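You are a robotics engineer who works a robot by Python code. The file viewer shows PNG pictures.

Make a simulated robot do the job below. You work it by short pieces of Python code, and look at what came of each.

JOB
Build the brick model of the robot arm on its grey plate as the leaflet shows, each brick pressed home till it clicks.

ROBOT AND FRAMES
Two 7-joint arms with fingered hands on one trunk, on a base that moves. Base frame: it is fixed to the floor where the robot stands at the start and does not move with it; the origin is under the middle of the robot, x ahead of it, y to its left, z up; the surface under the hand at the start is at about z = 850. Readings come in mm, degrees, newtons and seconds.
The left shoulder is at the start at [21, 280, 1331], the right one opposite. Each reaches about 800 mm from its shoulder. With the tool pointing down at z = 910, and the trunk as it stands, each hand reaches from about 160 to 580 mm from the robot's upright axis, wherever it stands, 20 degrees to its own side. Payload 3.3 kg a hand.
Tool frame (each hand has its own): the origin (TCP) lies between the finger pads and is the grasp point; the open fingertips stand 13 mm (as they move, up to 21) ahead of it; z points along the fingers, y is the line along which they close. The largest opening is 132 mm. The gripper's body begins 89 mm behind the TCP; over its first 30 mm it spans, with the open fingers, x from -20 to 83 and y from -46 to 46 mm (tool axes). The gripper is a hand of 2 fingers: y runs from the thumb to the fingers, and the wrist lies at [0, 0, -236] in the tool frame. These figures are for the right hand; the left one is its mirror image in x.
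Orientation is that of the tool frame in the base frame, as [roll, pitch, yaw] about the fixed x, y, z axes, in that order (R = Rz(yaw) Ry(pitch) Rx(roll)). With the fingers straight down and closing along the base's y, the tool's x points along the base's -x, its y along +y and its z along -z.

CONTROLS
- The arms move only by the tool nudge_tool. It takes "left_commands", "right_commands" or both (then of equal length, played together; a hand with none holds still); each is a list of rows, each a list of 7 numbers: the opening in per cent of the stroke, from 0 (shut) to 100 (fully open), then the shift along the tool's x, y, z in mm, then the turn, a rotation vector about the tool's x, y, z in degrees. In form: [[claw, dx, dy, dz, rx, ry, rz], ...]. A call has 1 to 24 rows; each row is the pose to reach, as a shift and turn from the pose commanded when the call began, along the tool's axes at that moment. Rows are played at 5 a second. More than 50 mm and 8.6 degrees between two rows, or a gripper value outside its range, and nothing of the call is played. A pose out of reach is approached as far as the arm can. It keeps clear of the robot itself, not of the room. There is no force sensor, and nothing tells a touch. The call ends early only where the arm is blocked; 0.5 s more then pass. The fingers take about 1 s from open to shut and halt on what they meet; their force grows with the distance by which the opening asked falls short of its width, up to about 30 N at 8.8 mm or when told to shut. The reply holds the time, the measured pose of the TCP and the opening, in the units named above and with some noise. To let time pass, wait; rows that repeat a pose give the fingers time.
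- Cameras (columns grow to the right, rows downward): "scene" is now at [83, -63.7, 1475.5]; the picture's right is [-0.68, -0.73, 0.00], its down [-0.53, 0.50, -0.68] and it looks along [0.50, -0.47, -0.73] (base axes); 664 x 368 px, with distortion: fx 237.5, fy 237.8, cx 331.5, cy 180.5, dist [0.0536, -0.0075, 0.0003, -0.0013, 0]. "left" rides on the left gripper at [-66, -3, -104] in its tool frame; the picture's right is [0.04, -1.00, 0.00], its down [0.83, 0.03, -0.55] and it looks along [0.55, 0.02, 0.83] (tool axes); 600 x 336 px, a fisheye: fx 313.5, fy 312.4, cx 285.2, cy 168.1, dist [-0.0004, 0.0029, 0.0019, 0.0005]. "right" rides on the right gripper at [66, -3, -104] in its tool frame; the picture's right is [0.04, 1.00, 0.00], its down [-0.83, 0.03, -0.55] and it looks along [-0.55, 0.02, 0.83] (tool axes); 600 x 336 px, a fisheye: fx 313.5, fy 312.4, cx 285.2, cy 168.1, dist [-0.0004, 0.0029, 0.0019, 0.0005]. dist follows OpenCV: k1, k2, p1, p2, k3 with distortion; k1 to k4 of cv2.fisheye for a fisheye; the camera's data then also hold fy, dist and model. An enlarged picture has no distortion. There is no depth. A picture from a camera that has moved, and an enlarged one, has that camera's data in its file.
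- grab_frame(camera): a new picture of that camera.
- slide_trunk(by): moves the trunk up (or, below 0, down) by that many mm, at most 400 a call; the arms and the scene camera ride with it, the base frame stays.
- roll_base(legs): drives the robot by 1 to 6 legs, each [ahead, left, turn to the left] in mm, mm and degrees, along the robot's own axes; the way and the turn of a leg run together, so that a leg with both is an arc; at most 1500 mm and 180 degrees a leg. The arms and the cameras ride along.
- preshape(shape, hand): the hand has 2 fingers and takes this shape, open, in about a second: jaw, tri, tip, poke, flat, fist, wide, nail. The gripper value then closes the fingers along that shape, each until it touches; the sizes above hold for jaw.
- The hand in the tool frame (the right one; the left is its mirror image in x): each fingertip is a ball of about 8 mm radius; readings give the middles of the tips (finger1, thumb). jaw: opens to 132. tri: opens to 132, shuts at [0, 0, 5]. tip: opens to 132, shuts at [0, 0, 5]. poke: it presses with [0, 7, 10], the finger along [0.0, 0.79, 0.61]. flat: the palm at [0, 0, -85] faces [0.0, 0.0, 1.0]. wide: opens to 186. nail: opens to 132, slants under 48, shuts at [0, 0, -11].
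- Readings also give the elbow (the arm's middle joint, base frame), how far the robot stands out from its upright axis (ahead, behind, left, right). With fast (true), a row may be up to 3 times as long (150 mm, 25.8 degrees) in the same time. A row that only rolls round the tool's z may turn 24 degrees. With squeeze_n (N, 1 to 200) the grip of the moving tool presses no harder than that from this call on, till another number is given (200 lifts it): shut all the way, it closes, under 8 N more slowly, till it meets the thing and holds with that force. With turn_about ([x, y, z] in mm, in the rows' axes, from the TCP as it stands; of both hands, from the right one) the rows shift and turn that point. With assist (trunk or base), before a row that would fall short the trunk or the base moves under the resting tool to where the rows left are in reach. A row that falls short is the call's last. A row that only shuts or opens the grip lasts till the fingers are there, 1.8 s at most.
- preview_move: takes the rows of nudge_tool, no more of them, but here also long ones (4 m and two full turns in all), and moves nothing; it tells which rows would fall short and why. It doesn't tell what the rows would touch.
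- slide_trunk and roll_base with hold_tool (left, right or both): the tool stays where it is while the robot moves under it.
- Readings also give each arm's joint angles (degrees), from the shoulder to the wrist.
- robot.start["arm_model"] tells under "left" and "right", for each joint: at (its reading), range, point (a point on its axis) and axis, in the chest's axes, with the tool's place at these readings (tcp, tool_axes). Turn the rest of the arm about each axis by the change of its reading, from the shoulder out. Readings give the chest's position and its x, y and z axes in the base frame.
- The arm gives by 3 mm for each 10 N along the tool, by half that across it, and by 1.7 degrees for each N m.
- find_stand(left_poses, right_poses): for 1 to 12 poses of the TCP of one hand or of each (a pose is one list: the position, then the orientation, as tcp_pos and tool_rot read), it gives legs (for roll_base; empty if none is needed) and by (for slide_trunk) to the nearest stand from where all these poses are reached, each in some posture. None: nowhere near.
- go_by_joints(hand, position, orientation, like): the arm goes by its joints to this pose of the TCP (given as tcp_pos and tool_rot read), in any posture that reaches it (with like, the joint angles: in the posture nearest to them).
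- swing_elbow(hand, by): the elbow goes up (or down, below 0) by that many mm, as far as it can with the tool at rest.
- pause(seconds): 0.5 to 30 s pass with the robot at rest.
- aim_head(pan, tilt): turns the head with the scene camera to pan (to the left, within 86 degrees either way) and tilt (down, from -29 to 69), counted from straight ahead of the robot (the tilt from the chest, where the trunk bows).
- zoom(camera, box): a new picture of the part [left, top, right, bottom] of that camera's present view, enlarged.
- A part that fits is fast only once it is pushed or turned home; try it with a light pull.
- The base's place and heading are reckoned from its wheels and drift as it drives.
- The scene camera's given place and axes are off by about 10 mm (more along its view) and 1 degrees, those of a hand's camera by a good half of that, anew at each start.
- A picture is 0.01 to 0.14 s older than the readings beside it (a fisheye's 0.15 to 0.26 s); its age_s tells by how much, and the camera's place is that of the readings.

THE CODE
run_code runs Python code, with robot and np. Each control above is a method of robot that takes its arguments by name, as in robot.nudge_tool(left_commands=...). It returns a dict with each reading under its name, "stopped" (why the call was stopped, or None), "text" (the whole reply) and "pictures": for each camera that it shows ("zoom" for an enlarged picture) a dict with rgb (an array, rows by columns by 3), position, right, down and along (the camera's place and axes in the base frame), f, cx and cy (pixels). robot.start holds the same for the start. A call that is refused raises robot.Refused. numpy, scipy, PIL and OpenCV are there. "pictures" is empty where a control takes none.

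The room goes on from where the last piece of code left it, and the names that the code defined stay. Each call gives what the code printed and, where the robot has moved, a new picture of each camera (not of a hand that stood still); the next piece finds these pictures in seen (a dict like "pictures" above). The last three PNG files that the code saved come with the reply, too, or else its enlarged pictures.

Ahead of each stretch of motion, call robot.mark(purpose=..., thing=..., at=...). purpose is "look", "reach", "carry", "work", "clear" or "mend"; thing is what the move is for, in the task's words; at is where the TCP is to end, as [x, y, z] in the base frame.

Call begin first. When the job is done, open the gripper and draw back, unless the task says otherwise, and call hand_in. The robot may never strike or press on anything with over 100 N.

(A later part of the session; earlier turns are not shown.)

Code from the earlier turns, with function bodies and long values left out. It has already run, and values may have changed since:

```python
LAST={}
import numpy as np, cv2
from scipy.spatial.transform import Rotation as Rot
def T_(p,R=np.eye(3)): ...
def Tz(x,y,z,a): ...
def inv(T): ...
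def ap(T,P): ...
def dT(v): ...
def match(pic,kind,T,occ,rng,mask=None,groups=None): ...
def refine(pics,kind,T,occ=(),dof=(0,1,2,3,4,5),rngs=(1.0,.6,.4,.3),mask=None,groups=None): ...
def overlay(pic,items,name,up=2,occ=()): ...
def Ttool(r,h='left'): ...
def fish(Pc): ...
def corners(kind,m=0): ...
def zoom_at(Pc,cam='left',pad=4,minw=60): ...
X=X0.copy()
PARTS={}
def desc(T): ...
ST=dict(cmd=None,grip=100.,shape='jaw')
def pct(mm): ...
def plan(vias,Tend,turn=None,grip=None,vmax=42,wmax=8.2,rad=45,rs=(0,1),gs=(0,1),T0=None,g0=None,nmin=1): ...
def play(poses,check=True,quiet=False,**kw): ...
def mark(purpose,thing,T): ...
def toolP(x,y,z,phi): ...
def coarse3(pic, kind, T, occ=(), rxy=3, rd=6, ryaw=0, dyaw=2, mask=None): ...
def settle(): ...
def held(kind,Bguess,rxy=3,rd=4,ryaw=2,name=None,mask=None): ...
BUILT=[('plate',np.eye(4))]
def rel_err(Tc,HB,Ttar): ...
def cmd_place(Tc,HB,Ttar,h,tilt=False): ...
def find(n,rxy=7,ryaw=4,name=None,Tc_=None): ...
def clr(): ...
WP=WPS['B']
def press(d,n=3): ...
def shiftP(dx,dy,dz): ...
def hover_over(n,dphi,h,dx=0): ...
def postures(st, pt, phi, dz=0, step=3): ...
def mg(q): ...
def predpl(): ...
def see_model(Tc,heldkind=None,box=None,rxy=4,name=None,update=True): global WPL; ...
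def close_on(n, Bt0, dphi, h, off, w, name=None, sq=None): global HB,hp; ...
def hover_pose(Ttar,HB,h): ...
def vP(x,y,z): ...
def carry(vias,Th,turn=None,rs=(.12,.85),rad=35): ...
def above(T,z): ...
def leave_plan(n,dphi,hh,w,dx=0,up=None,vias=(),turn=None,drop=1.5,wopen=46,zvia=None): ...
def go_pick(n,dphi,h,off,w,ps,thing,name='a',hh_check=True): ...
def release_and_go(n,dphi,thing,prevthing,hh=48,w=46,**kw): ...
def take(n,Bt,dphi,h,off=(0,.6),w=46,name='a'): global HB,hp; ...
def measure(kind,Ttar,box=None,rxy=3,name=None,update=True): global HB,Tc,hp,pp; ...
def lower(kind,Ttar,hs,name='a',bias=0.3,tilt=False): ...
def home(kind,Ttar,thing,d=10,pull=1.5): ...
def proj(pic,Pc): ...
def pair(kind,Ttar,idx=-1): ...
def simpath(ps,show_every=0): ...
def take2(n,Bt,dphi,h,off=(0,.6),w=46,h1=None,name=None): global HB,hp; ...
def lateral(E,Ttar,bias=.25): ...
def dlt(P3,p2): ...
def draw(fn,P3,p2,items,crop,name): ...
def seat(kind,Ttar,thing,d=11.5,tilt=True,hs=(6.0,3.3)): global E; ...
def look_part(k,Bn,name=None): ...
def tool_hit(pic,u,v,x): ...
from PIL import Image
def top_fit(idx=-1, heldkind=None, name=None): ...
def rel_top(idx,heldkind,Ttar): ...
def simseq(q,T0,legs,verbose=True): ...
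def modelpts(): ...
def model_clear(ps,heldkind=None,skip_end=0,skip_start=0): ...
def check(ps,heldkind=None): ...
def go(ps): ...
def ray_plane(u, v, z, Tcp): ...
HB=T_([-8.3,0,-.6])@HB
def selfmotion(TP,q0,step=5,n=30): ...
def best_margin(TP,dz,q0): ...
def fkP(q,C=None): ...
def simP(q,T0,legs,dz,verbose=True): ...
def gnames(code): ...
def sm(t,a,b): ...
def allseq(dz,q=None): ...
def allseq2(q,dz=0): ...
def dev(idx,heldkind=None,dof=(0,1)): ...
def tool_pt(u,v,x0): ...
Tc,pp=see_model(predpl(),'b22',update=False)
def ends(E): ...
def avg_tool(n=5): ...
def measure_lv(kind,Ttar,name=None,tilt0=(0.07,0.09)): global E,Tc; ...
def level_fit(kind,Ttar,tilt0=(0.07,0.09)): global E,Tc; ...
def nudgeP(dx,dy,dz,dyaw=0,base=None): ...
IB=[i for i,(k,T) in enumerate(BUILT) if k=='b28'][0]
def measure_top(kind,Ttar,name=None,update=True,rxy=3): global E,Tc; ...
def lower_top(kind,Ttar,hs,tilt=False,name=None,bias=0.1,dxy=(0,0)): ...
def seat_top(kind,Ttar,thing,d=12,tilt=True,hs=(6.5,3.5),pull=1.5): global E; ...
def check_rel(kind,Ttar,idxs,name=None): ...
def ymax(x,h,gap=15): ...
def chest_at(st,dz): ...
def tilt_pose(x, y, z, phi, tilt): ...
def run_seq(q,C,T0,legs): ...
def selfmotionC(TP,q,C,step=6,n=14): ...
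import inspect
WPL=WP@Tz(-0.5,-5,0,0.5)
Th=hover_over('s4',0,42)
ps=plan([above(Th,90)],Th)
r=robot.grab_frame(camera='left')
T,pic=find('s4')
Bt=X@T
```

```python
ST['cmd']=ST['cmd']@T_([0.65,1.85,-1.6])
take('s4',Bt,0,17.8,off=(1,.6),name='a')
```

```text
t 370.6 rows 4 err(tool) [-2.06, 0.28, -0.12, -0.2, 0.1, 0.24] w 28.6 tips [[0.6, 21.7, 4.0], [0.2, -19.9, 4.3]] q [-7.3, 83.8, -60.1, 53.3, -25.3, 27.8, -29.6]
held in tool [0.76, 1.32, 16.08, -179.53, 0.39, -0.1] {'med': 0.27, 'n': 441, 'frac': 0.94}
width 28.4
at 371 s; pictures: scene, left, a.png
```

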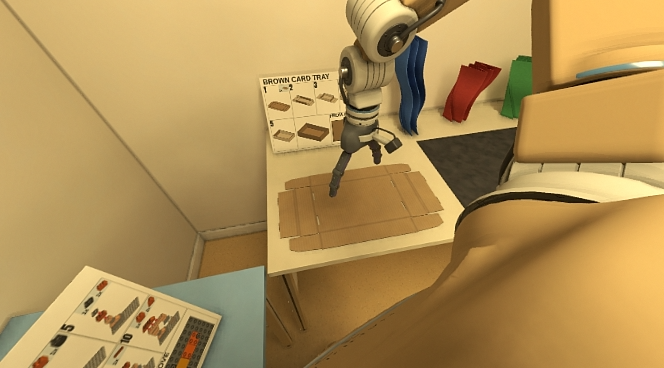

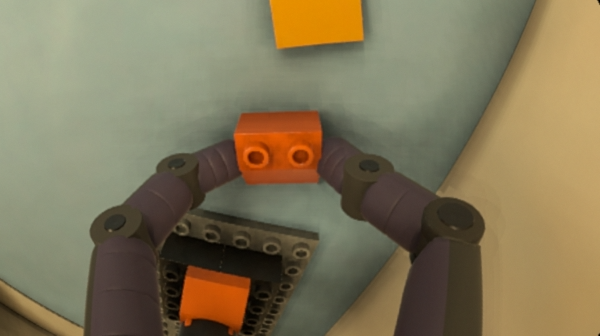

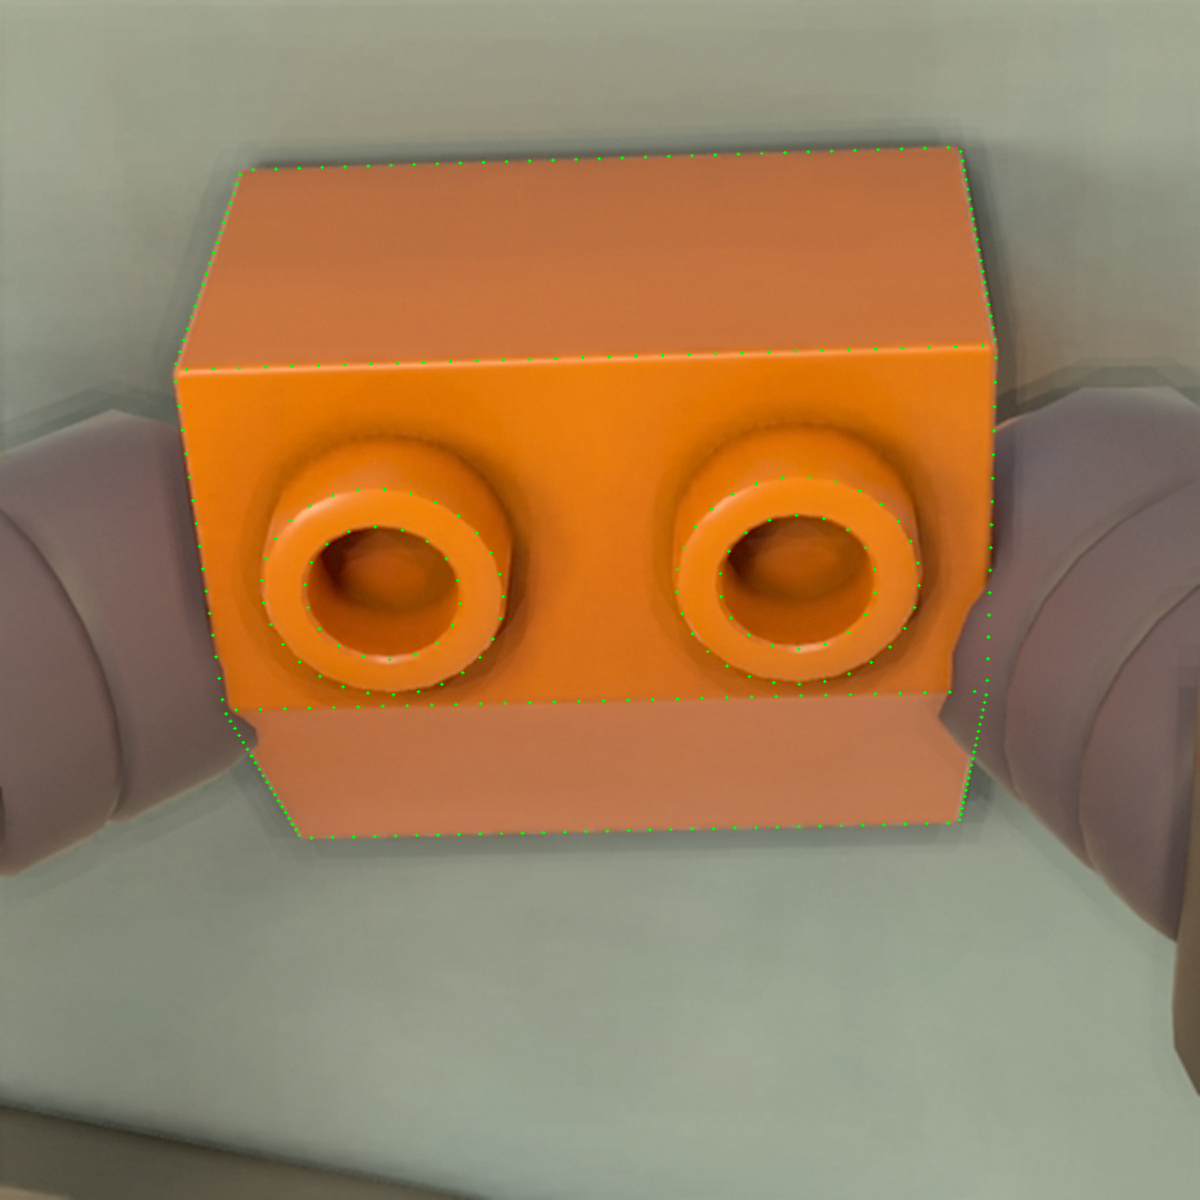

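```python
Ttar=Tz(16,0,128,0); kind='slope'
Th=hover_pose(T_([6,0,0])@Ttar,HB,12)
mark('carry','last orange slope brick',hover_pose(Ttar,HB,3.5))
ps=plan([above(ST['cmd'],192),above(Th,192)],Th,rad=35)
check(ps,'slope')
for g,T in ps: print(np.round((inv(WP)@T)[:3,3]).tolist(),end=' ')
```

```text
rows 11 end q [-30, 120, -34, 96, -21, 20, -12] maxerr 0.0 | leaflet hand 127 |  wall f2 28 | every row is in reach
model clearance: hand 33, hand 42, held 57, held 61, held 57, held 33, held 23, held 23, held 20, held 5, held 5
[-145.0, 10.0, 33.0] [-145.0, 10.0, 64.0] [-145.0, 10.0, 102.0] [-145.0, 10.0, 140.0] [-141.0, 10.0, 178.0] [-107.0, 7.0, 192.0] [-69.0, 4.0, 192.0] [-31.0, 1.0, 192.0] [7.0, -2.0, 189.0] [21.0, -3.0, 169.0] [21.0, -3.0, 156.0]
at 371 s; pictures: scene
```

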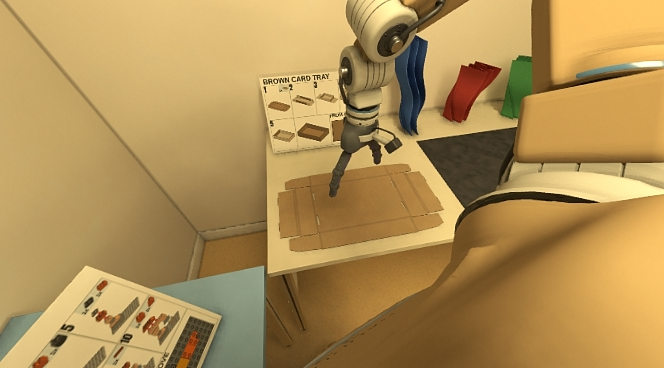

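```python
Th=hover_pose(T_([8,0,0])@Ttar,HB,13)
ps=plan([above(ST['cmd'],192),above(Th,192)],Th,rad=35)
go(ps)
E=measure_top(kind,Ttar,name='a',rxy=4)
check_rel(kind,Ttar,[IB,-1],name=None)
```

```text
t 373.8 rows 11 err(tool) [-0.72, -0.32, 1.5, -0.4, 0.3, 0.33] w 28.3 tips [[0.6, 21.7, 4.0], [0.2, -19.9, 4.3]] q [-29.2, 120.8, -36.4, 96.8, -19.0, 20.3, -12.3]
leaflet hand 128, wall f2 42 elbow [ -22. -130.  628.]
plate {'med': 0.2, 'n': 473, 'frac': 0.92} f 1078.7
plate in table frame [-1.6, -3.51, -0.9, -0.02, 0.39, 0.48]
held in tool [0.88, 1.11, 16.14, -179.36, 0.49, -0.17] {'med': 0.46, 'n': 445, 'frac': 0.95}
>>> brick rel target [7.56, -1.0, 12.81, 0.36, -1.18, -0.14]  cmd-read [-0.76, -0.41, 1.2, -0.3, 0.3, 0.23]
=== beam dev [0.15, -0.08, -0.79, 0.0, -0.0, 0.08] {'med': 0.32, 'n': 280, 'frac': 0.96} | rel. beam seat [7.41, -0.95, 13.6, 0.36, -1.18, -0.23]
b28 -> held rel. seat [1.45, -1.58, -1.21, 2.92, -8.41, 2.74] {'med': 0.53, 'n': 195, 'frac': 0.42}
b22 -> held rel. seat [-2.6, 0.53, 0.97, 1.22, 0.41, -0.12] {'med': 0.48, 'n': 248, 'frac': 0.55}
at 375 s; pictures: scene, left, a.png
```

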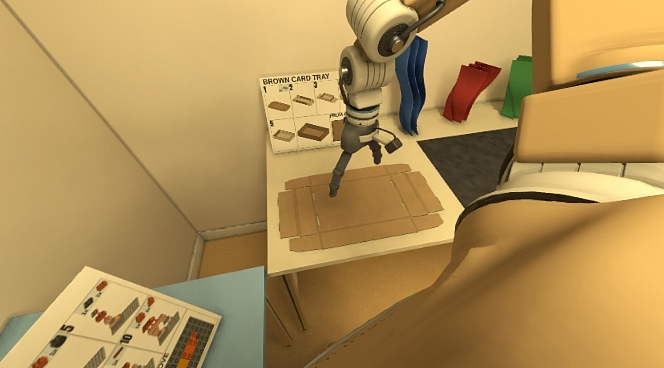

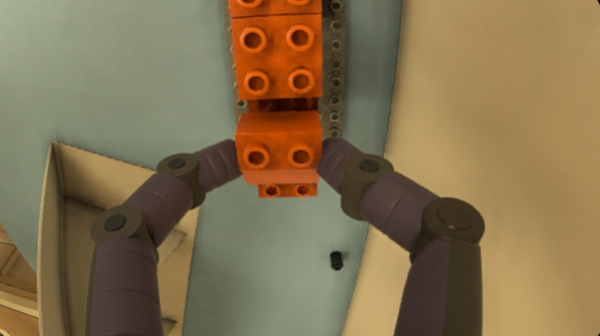

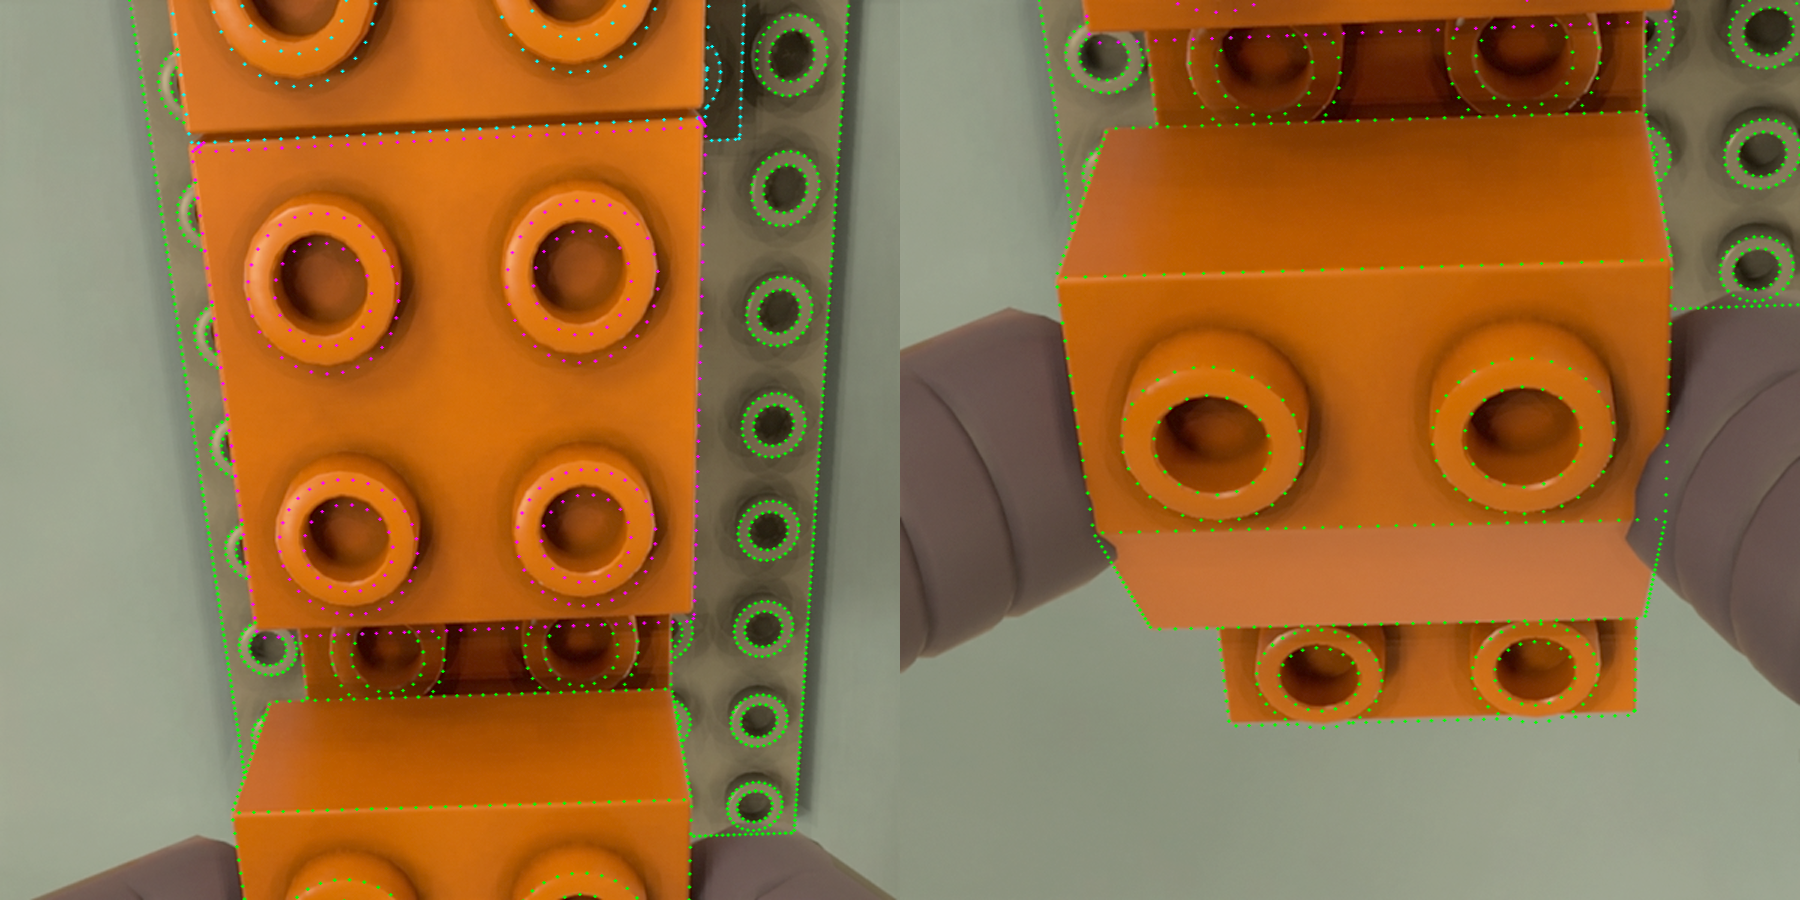

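```python
E=lower_top(kind,Ttar,[8.5,6.5],tilt=True,dxy=np.array([1.3,0]),name='a')
```

```text
t 375.2 rows 2 err(tool) [-1.08, -0.28, 1.72, -0.25, -0.12, 0.25] w 28.3 tips [[0.6, 21.7, 4.0], [0.2, -19.9, 4.3]] q [-32.4, 120.1, -34.2, 95.3, -20.0, 20.2, -12.4]
plate {'med': 0.18, 'n': 418, 'frac': 0.9} f 1003.7
plate in table frame [-1.88, -3.44, -0.91, 0.13, 0.09, 0.66]
held in tool [1.19, 1.19, 16.54, -179.53, 0.69, -0.04] {'med': 0.5, 'n': 380, 'frac': 0.94}
>>> brick rel target [2.55, 0.06, 4.96, -0.16, 0.42, -0.25]  cmd-read [-0.99, -0.31, 1.42, -0.15, -0.02, 0.25]
=== beam dev [0.57, 0.0, -0.58, -0.0, 0.0, 0.19] {'med': 0.22, 'n': 300, 'frac': 0.98} | rel. beam seat [1.98, -0.01, 5.54, -0.16, 0.42, -0.44]
at 376 s; pictures: scene, left, a.png
```

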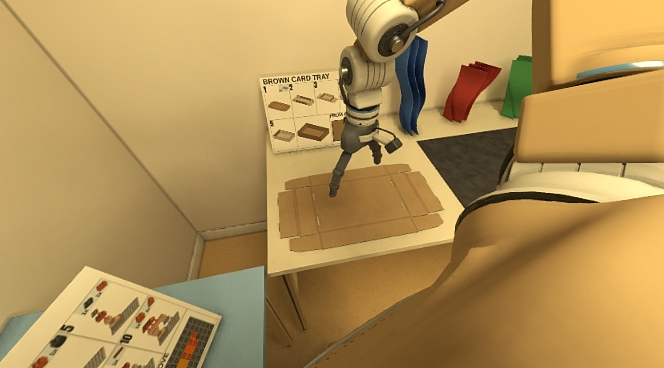

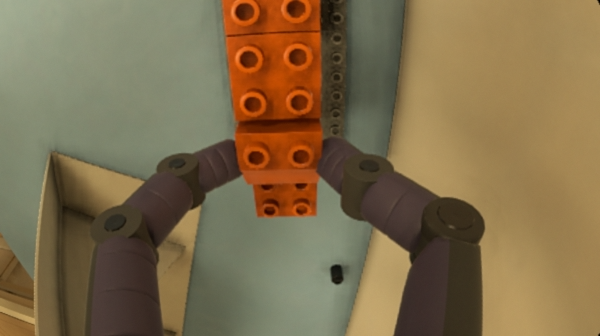

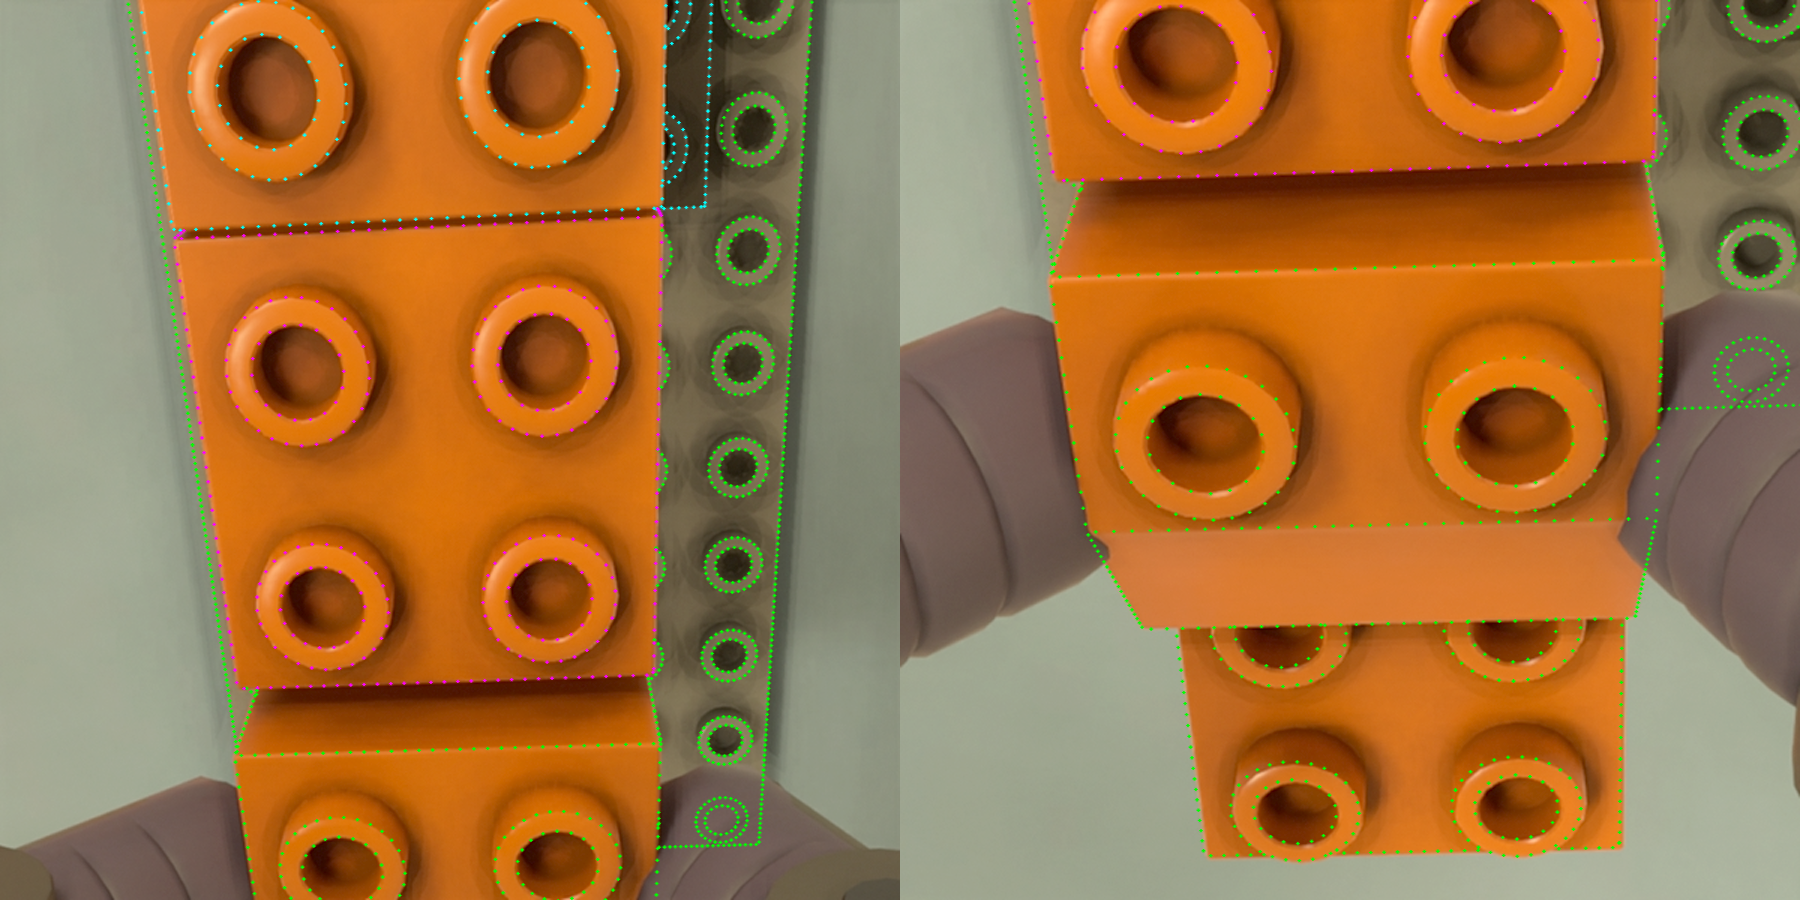

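```python
from scipy.optimize import least_squares
def fit_top(Tm,heldkind=None,idxs=None,dof=(0,1,2,3,4,5),rngs=(1.0,.6,.4,.3),name=None):
    idxs=list(range(IB,len(BUILT))) if idxs is None else idxs
    hocc=[(heldkind,inv(X)@HB)] if heldkind else []
    pics={}
    for i in idxs:
        k,T0=BUILT[i]; Pc=ap(Tm@T0,corners(k,2)); x=fish(Pc)
        if x[:,1].max()<25 or x[:,1].min()>320: continue
        pics[i]=zoom_at(Pc)
    C=T_([0,0,140.]); dof=list(dof)
    for rg in rngs:
        M={}
        for i,p in pics.items():
            k,T0=BUILT[i]; occ=hocc+[(k2,T_(Tm[:3,2]*-.15)@Tm@T2) for j,(k2,T2) in enumerate(BUILT) if j>=IB and j!=i]
            try: M[i]=match(p,k,Tm@T0,occ,rg)
            except Exception as e: pass
        M={i:m for i,m in M.items() if len(m[0])>10}
        def f(y):
            v=np.zeros(6);v[dof]=y;Tn=Tm@C@dT(v)@inv(C)
            return np.concatenate([((proj(pics[i],ap(Tn@BUILT[i][1],m[0]))-m[1])*m[2]).sum(1)*m[3]*1000/pics[i]['f'] for i,m in M.items()])
        s=least_squares(f,np.zeros(len(dof)),loss='cauchy',f_scale=.5)
        v=np.zeros(6);v[dof]=s.x;Tm=Tm@C@dT(v)@inv(C)
    info=dict(med=round(float(np.median(np.abs(s.fun))),2),n={i:(len(m[0]),round(float(m[5]),2)) for i,m in M.items()})
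    if name:
        ims=[overlay(p,[(k2,Tm@T2) for k2,T2 in BUILT[IB:]]+hocc,None,1.0) for p in pics.values()]
        Hm=max(a.shape[0] for a in ims); Image.fromarray(np.hstack([np.pad(a,((0,Hm-a.shape[0]),(0,0),(0,0))) for a in ims])).save(name+'.png')
    return Tm,info
Tm,info=fit_top(Tc,kind,name='a'); print(info); print('model top in table frame',desc(inv(WP)@Ttool(LAST)@X@Tm@T_([0,0,128])))
print('rel',desc(rel_err(Tm,HB,Ttar)))
for j in range(3):
    HBj,_=held(kind,HB,rxy=1,rd=1.5,ryaw=0); print('  rel',desc(rel_err(Tm,HBj,Ttar)))
HB0=T_([0.82,1.2,16.11],Rot.from_euler('xyz',[-179.45,0.44,-0.13],degrees=True).as_matrix()); print(desc(HB0),'rel',desc(rel_err(Tm,HB0,Ttar)))
```

```text
{'med': 0.4, 'n': {15: (299, 0.98), 16: (287, 0.99), 17: (460, 1.0)}}
model top in table frame [-1.61, -3.67, 127.04, 0.16, 0.02, 0.81]
rel [2.48, -0.04, 4.99, -0.19, 0.49, -0.4]
held in tool [1.09, 1.15, 16.4, -179.47, 0.64, -0.08] {'med': 0.51, 'n': 412, 'frac': 0.88}
  rel [2.37, 0.0, 5.13, -0.13, 0.54, -0.35]
held in tool [1.09, 1.15, 16.41, -179.47, 0.64, -0.06] {'med': 0.51, 'n': 411, 'frac': 0.87}
  rel [2.38, -0.0, 5.12, -0.13, 0.54, -0.38]
held in tool [1.13, 1.17, 16.46, -179.49, 0.66, -0.07] {'med': 0.54, 'n': 409, 'frac': 0.87}
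  rel [2.41, -0.02, 5.07, -0.15, 0.52, -0.37]
[0.82, 1.2, 16.11, -179.45, 0.44, -0.13] rel [2.11, -0.04, 5.43, -0.11, 0.74, -0.31]
at 376 s; pictures: a.png
```

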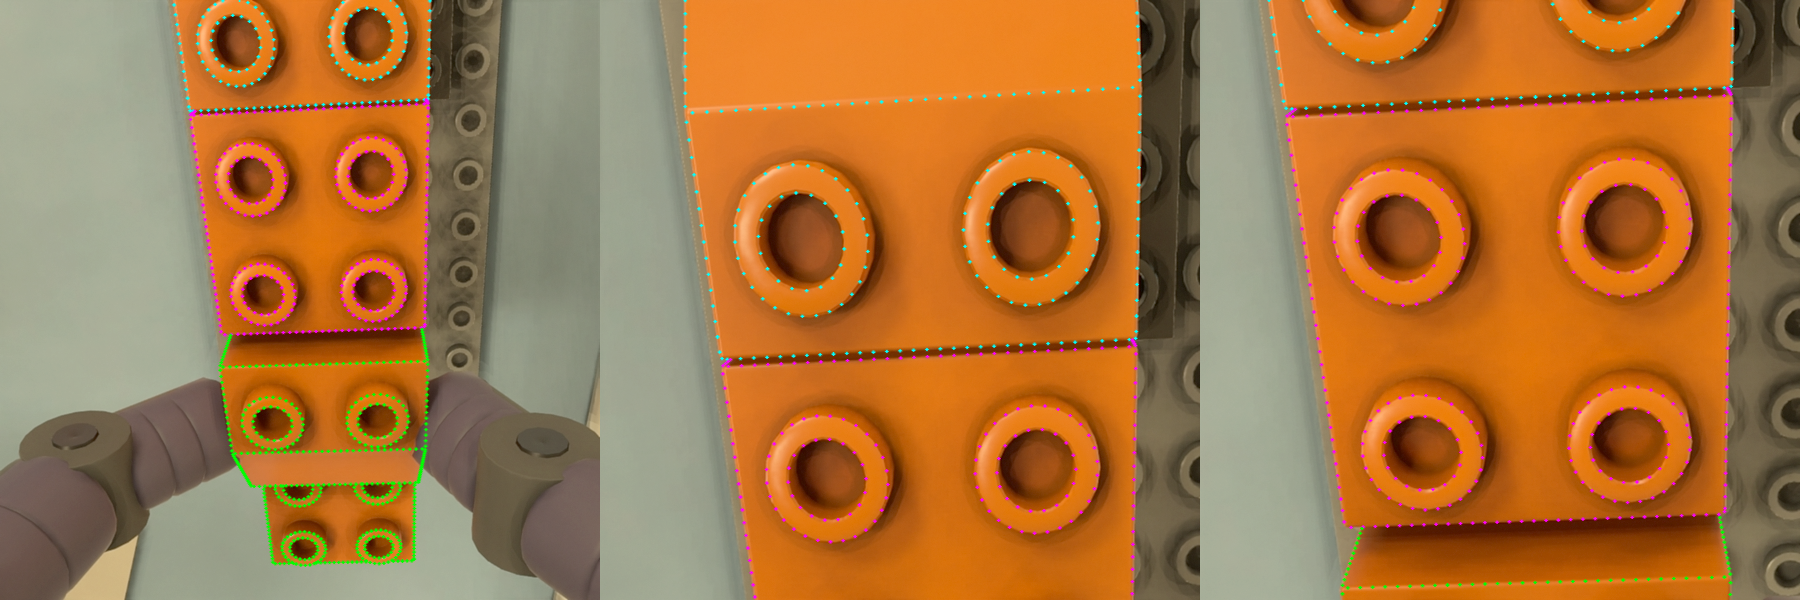

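```python
def mtop(kind,Ttar,name=None,fixHB=False):
    global Tc,HB,E,WPL
    T=predpl() if 'Wtop' not in globals() else inv(Ttool(LAST)@X)@Wtop
    k,T0=BUILT[-1]; occ=[(kind,inv(X)@HB)]
    pic=zoom_at(ap(T@T0,corners(k,4))); T=coarse3(pic,k,T@T0,occ,rxy=2,rd=3)@inv(T0)
    Tc,info=fit_top(T,kind,name=name)
    globals()['Wtop']=Ttool(LAST)@X@Tc
    oc=[(k2,T_(Tc[:3,2]*-.15)@Tc@T2) for k2,T2 in BUILT[IB:]]
    Th_=inv(X)@HB; hp=zoom_at(ap(Th_,corners(kind,4)),minw=70); Th_=coarse3(hp,kind,Th_,oc,rxy=1.5,rd=3); Th_,i2=refine(hp,kind,Th_,oc)
    if not fixHB: HB=X@Th_
    print('top',desc(inv(WP)@Wtop@T_([0,0,128])),info); print('held',desc(X@Th_),i2)
    E=rel_err(Tc,HB,Ttar); print('=== rel seat',desc(E),'(fresh held fit',desc(rel_err(Tc,X@Th_,Ttar)),')')
    if name: overlay(hp,[(kind,Th_)]+oc,name+'h',1.5)
    return E
Tc=Tm; Wtop=Ttool(LAST)@X@Tc; HB=T_([0.95,1.18,16.25],HB0[:3,:3])
Tb=T_([0.1,0,0])@Ttar
play([(ST['grip'],cmd_place(Tc,HB,Tb,h,False)) for h in (5.0,3.2)],check=False); settle()
E=mtop(kind,Ttar,name='a')
```

```text
t 376.4 rows 2 err(tool) [-2.37, -0.34, -0.14, -0.15, -0.12, 0.16] w 28.3 tips [[0.6, 21.7, 4.0], [0.2, -19.9, 4.3]] q [-32.2, 119.7, -34.5, 95.1, -20.0, 20.1, -12.3]
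top [-2.93, -3.76, 128.29, 0.19, 0.19, 0.7] {'med': 0.4, 'n': {15: (356, 1.0), 16: (292, 0.99), 17: (456, 0.99)}}
held [1.36, 1.16, 16.41, -179.5, 1.5, -0.04] {'med': 0.56, 'n': 363, 'frac': 0.94}
=== rel seat [0.39, 0.04, 3.52, -0.2, -0.39, 0.12] (fresh held fit [0.39, 0.04, 3.52, -0.2, -0.39, 0.12] )
at 377 s; pictures: scene, a.png, ah.png
```

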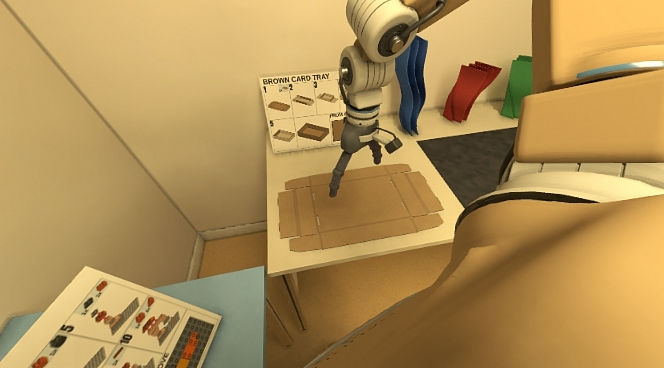

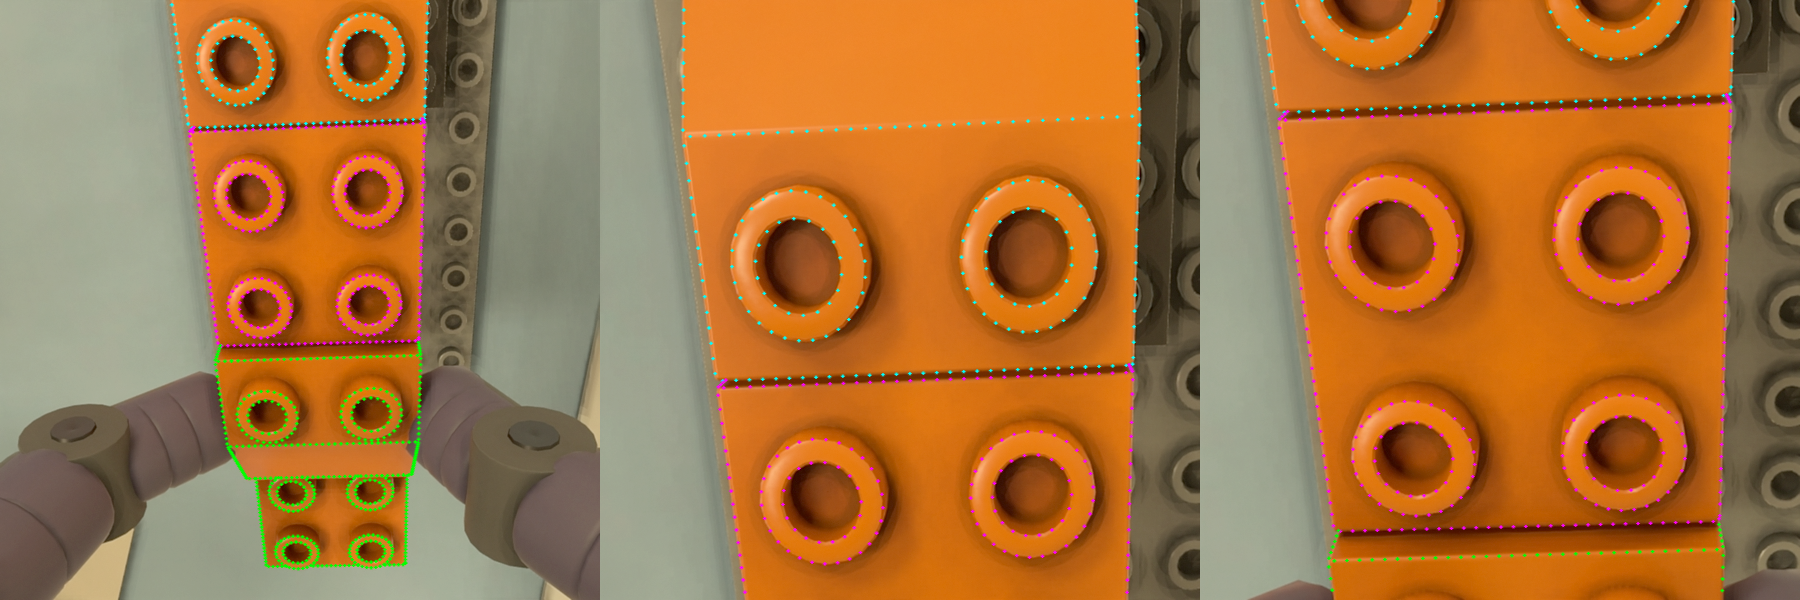

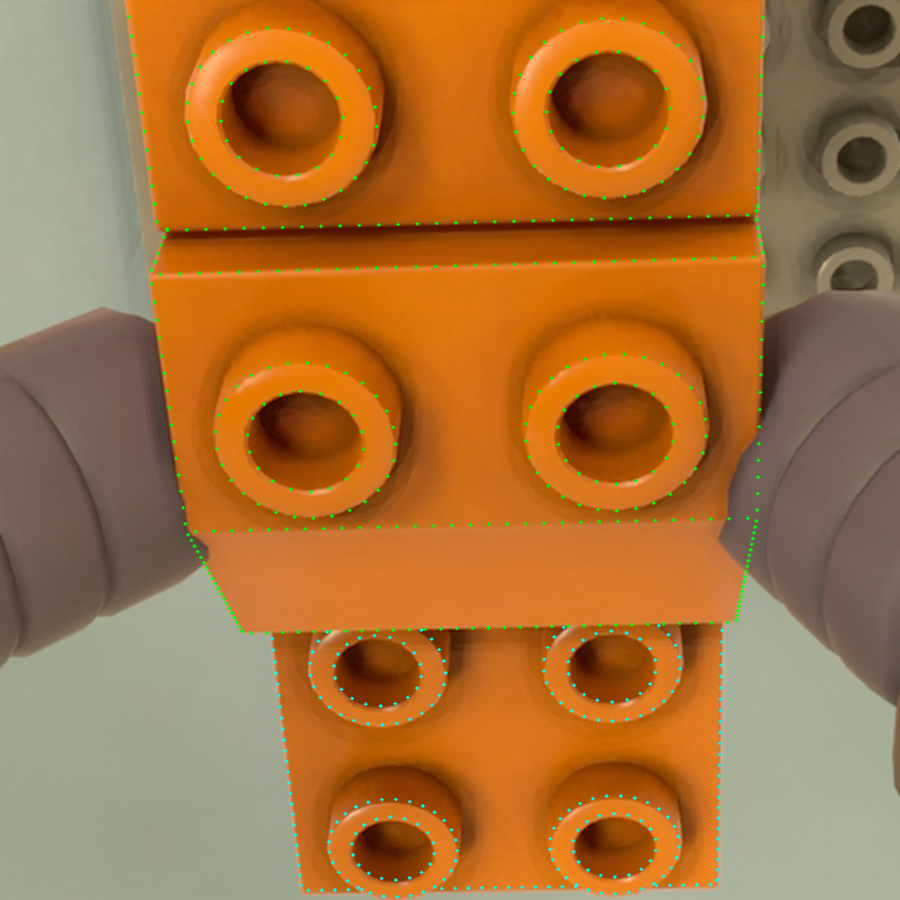

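```python
mark('work','last orange slope brick',hover_pose(Ttar,HB,0)); h0=E[2,3]
press(12); E=mtop(kind,Ttar,name='a')
```

```text
t 377.9 rows 3 err(tool) [-0.4, 0.35, -6.68, 0.05, -0.32, 0.26] w 29.1 tips [[0.6, 21.7, 4.0], [0.4, -19.8, 2.6]] q [-34.6, 118.8, -32.4, 93.6, -20.4, 20.0, -12.5]
top [-0.88, -4.71, 127.62, 0.27, 0.12, 0.62] {'med': 0.41, 'n': {15: (376, 0.99), 16: (294, 0.99), 17: (456, 0.99)}}
held [1.09, 1.64, 14.75, -179.31, 2.0, -0.07] {'med': 0.48, 'n': 361, 'frac': 0.97}
=== rel seat [0.25, 0.11, 0.22, 0.12, -0.63, 0.13] (fresh held fit [0.25, 0.11, 0.22, 0.12, -0.63, 0.13] )
at 378 s; pictures: scene, left, a.png, ah.png
```

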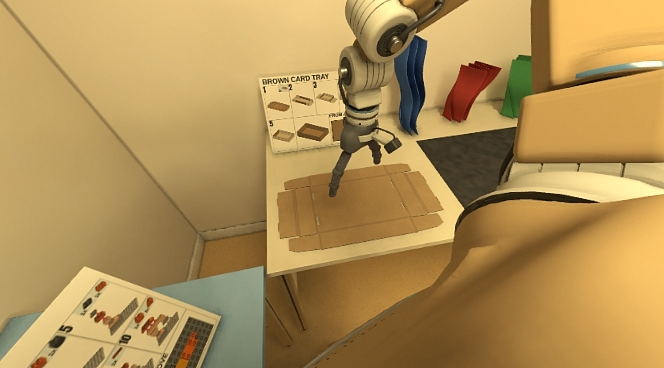

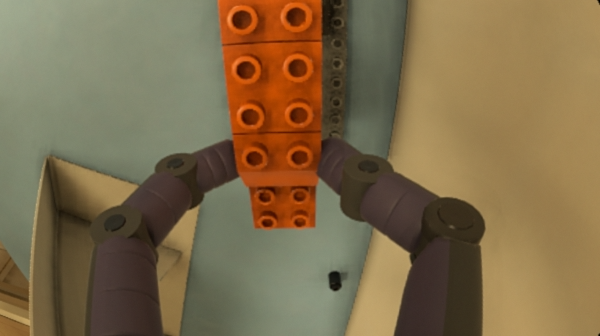

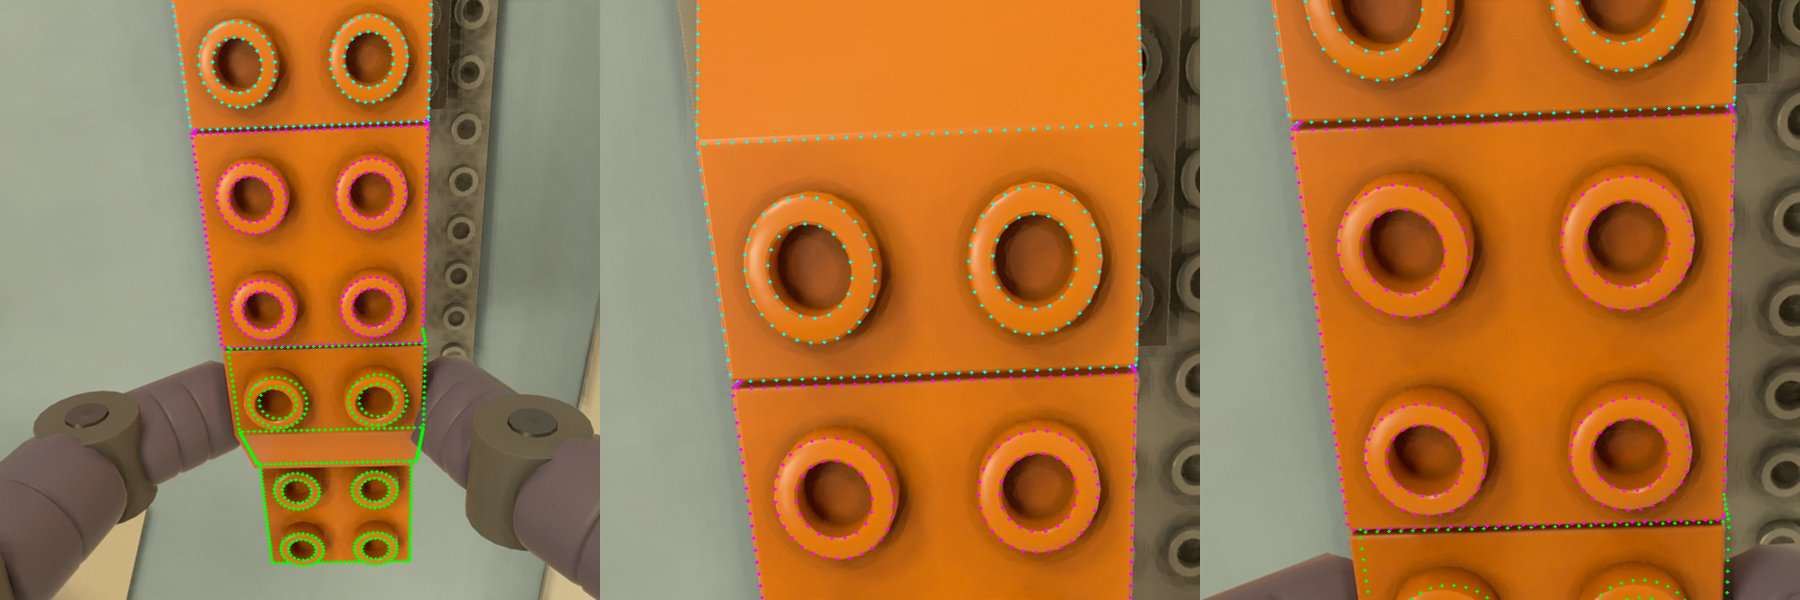

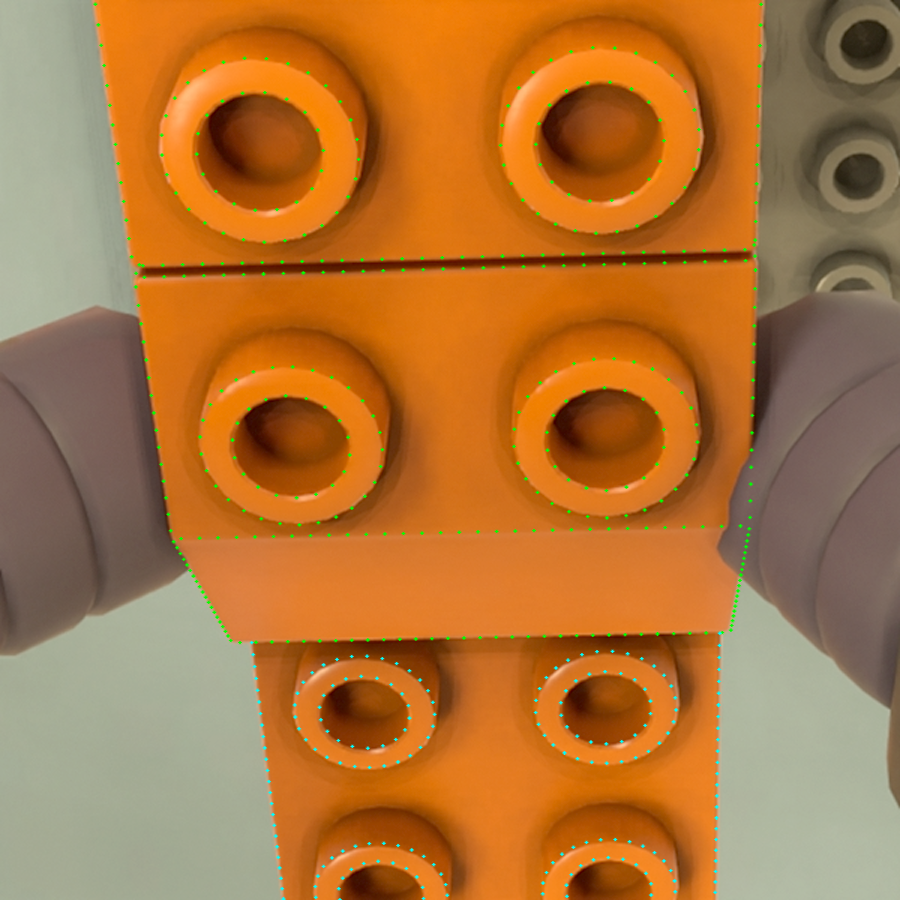

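```python
press(-(12-h0+0.3+1.5),2); E=mtop(kind,Ttar,name='a')
```

```text
t 379.2 rows 2 err(tool) [-0.78, -1.31, 1.81, -0.25, -0.12, 0.26] w 29.0 tips [[0.6, 21.7, 4.0], [0.4, -19.8, 2.6]] q [-32.9, 119.2, -33.9, 94.6, -20.2, 20.0, -12.6]
top [-1.15, -3.2, 128.51, 0.18, -0.39, 0.69] {'med': 0.4, 'n': {15: (372, 0.99), 16: (294, 0.99), 17: (456, 0.99)}}
held [1.49, 1.38, 16.38, -179.13, 2.23, -0.02] {'med': 0.55, 'n': 350, 'frac': 0.94}
=== rel seat [0.43, 0.04, -0.14, 0.09, -0.75, 0.12] (fresh held fit [0.43, 0.04, -0.14, 0.09, -0.75, 0.12] )
at 380 s; pictures: scene, a.png, ah.png
```

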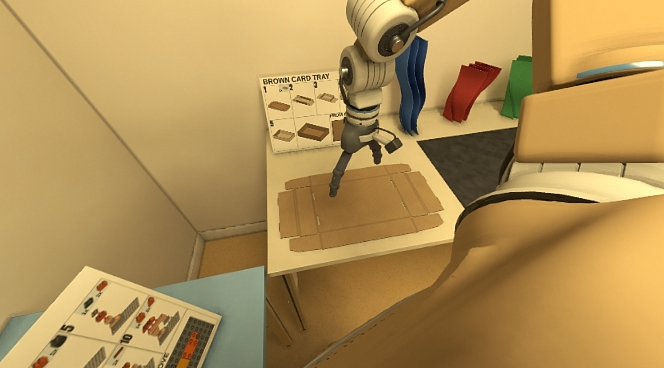

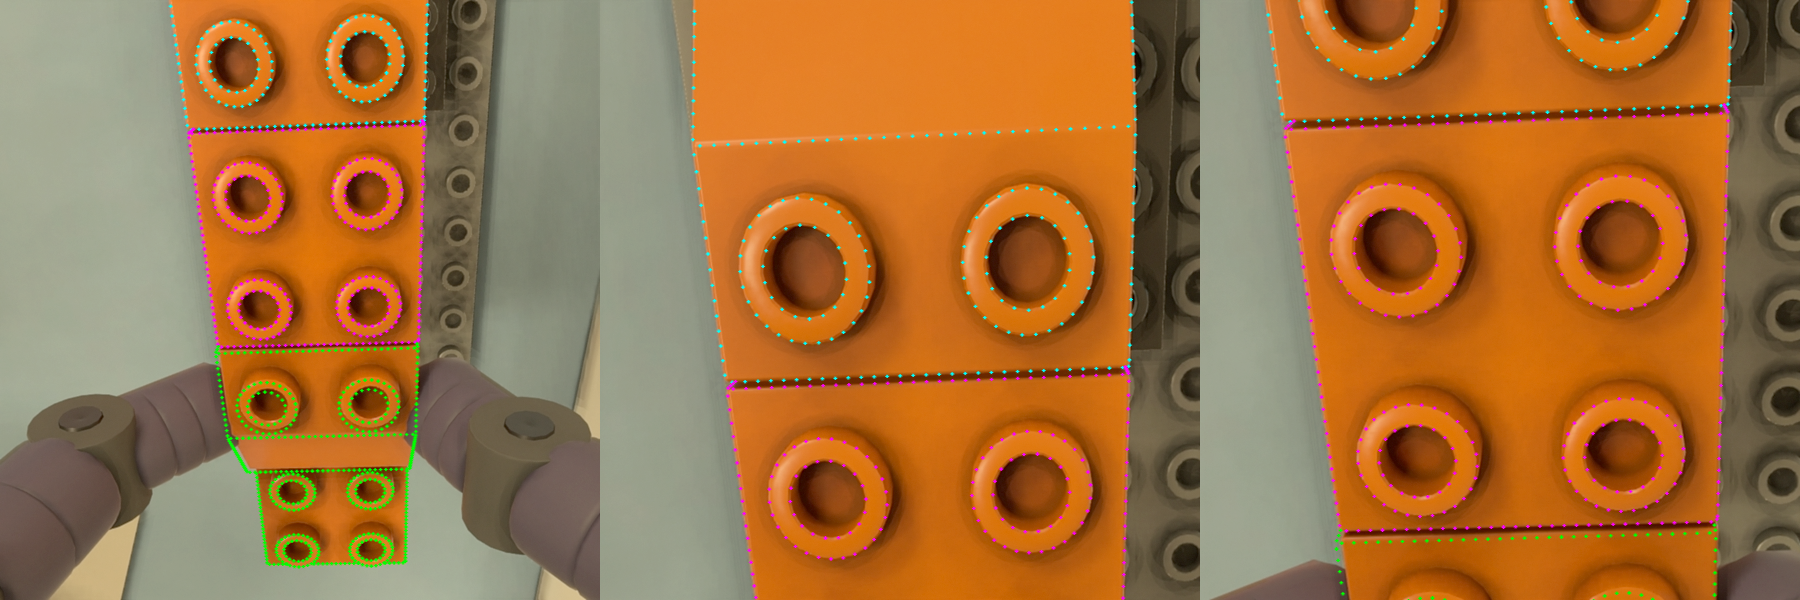

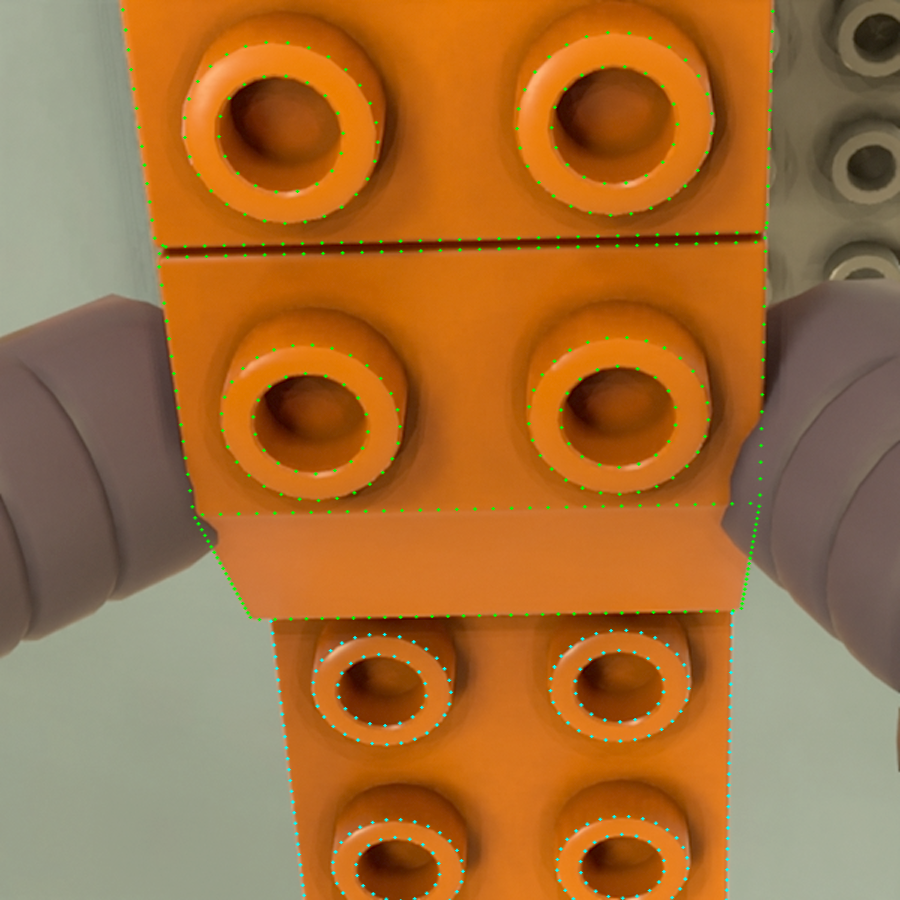

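```python
BUILT.append(('slope',Ttar.copy())); PARTS.pop('s4')
T1=shiftP(0,0,-1.2)
Tn=toolP(-205,-22,85,22.4)
ps0=[(ST['grip'],T1),(pct(44),T1)]
ps1=plan([above(T1,186),vP(-130,-14,186)],Tn,T0=T1,g0=pct(44),rad=35)
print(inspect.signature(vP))
check(ps0+ps1)
for g,T in ps1: print(round(g),np.round((inv(WP)@T)[:3,3]).tolist(),end=' ')
```

```text
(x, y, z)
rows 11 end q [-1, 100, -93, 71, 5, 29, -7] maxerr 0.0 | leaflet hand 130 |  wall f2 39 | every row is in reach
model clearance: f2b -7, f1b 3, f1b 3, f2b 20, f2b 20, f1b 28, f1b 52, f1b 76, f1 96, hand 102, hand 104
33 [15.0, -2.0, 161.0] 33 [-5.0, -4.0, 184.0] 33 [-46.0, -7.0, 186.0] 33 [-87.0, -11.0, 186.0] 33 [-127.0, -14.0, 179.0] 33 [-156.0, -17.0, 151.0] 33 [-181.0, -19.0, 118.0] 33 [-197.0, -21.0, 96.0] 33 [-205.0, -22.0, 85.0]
at 380 s; pictures: scene
```

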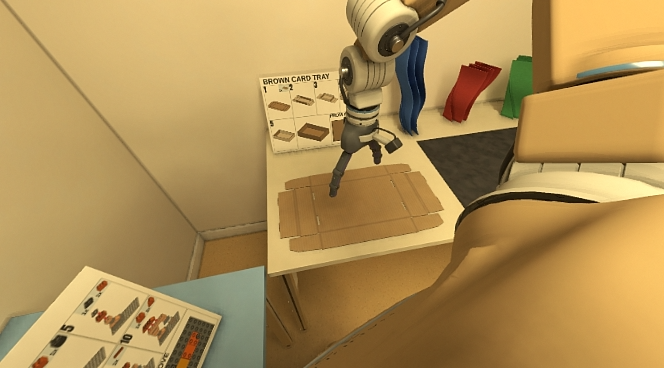

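```python
mark('clear','last orange slope brick',T_([0,0,30])@T1)
play(ps0,check=False)
mark('reach','yellow tile',hover_over('tile',0,-4.8))
play(ps1)
r=robot.preshape(shape='nail',hand='left'); LAST.update({k:v for k,v in r.items() if k!='pictures'}); ST['grip']=100
print(LAST['left_grip_width']); clr()
T,pic=find('tile',name='a'); Bt=X@T; print(desc(Bt))
```

```text
t 380.8 rows 2 err(tool) [-1.13, -0.2, -0.28, -0.15, -0.12, 0.16] w 44.5 tips [[0.1, 30.0, 5.4], [0.3, -30.5, 4.9]] q [-32.9, 119.1, -33.8, 94.6, -20.3, 19.9, -12.6]
t 382.9 rows 9 err(tool) [0.7, -1.03, 2.12, -0.2, 0.2, 0.33] w 44.6 tips [[0.1, 30.0, 5.4], [0.3, -30.5, 4.9]] q [-0.9, 99.2, -94.1, 69.6, 6.1, 29.8, -7.0]
126.0
leaflet upper 276, wall f2b 47 elbow [-115. -151.  545.]
tile [-206.99, 5.05, -2.08, 0.0, 0.0, 22.79] moved [-1.5 -0.4 -2.1] {'med': 0.39, 'n': 298, 'frac': 1.0}
[7.38, -24.83, 85.12, -179.9, -0.1, -0.72]
at 384 s; pictures: scene, left, a.png
```

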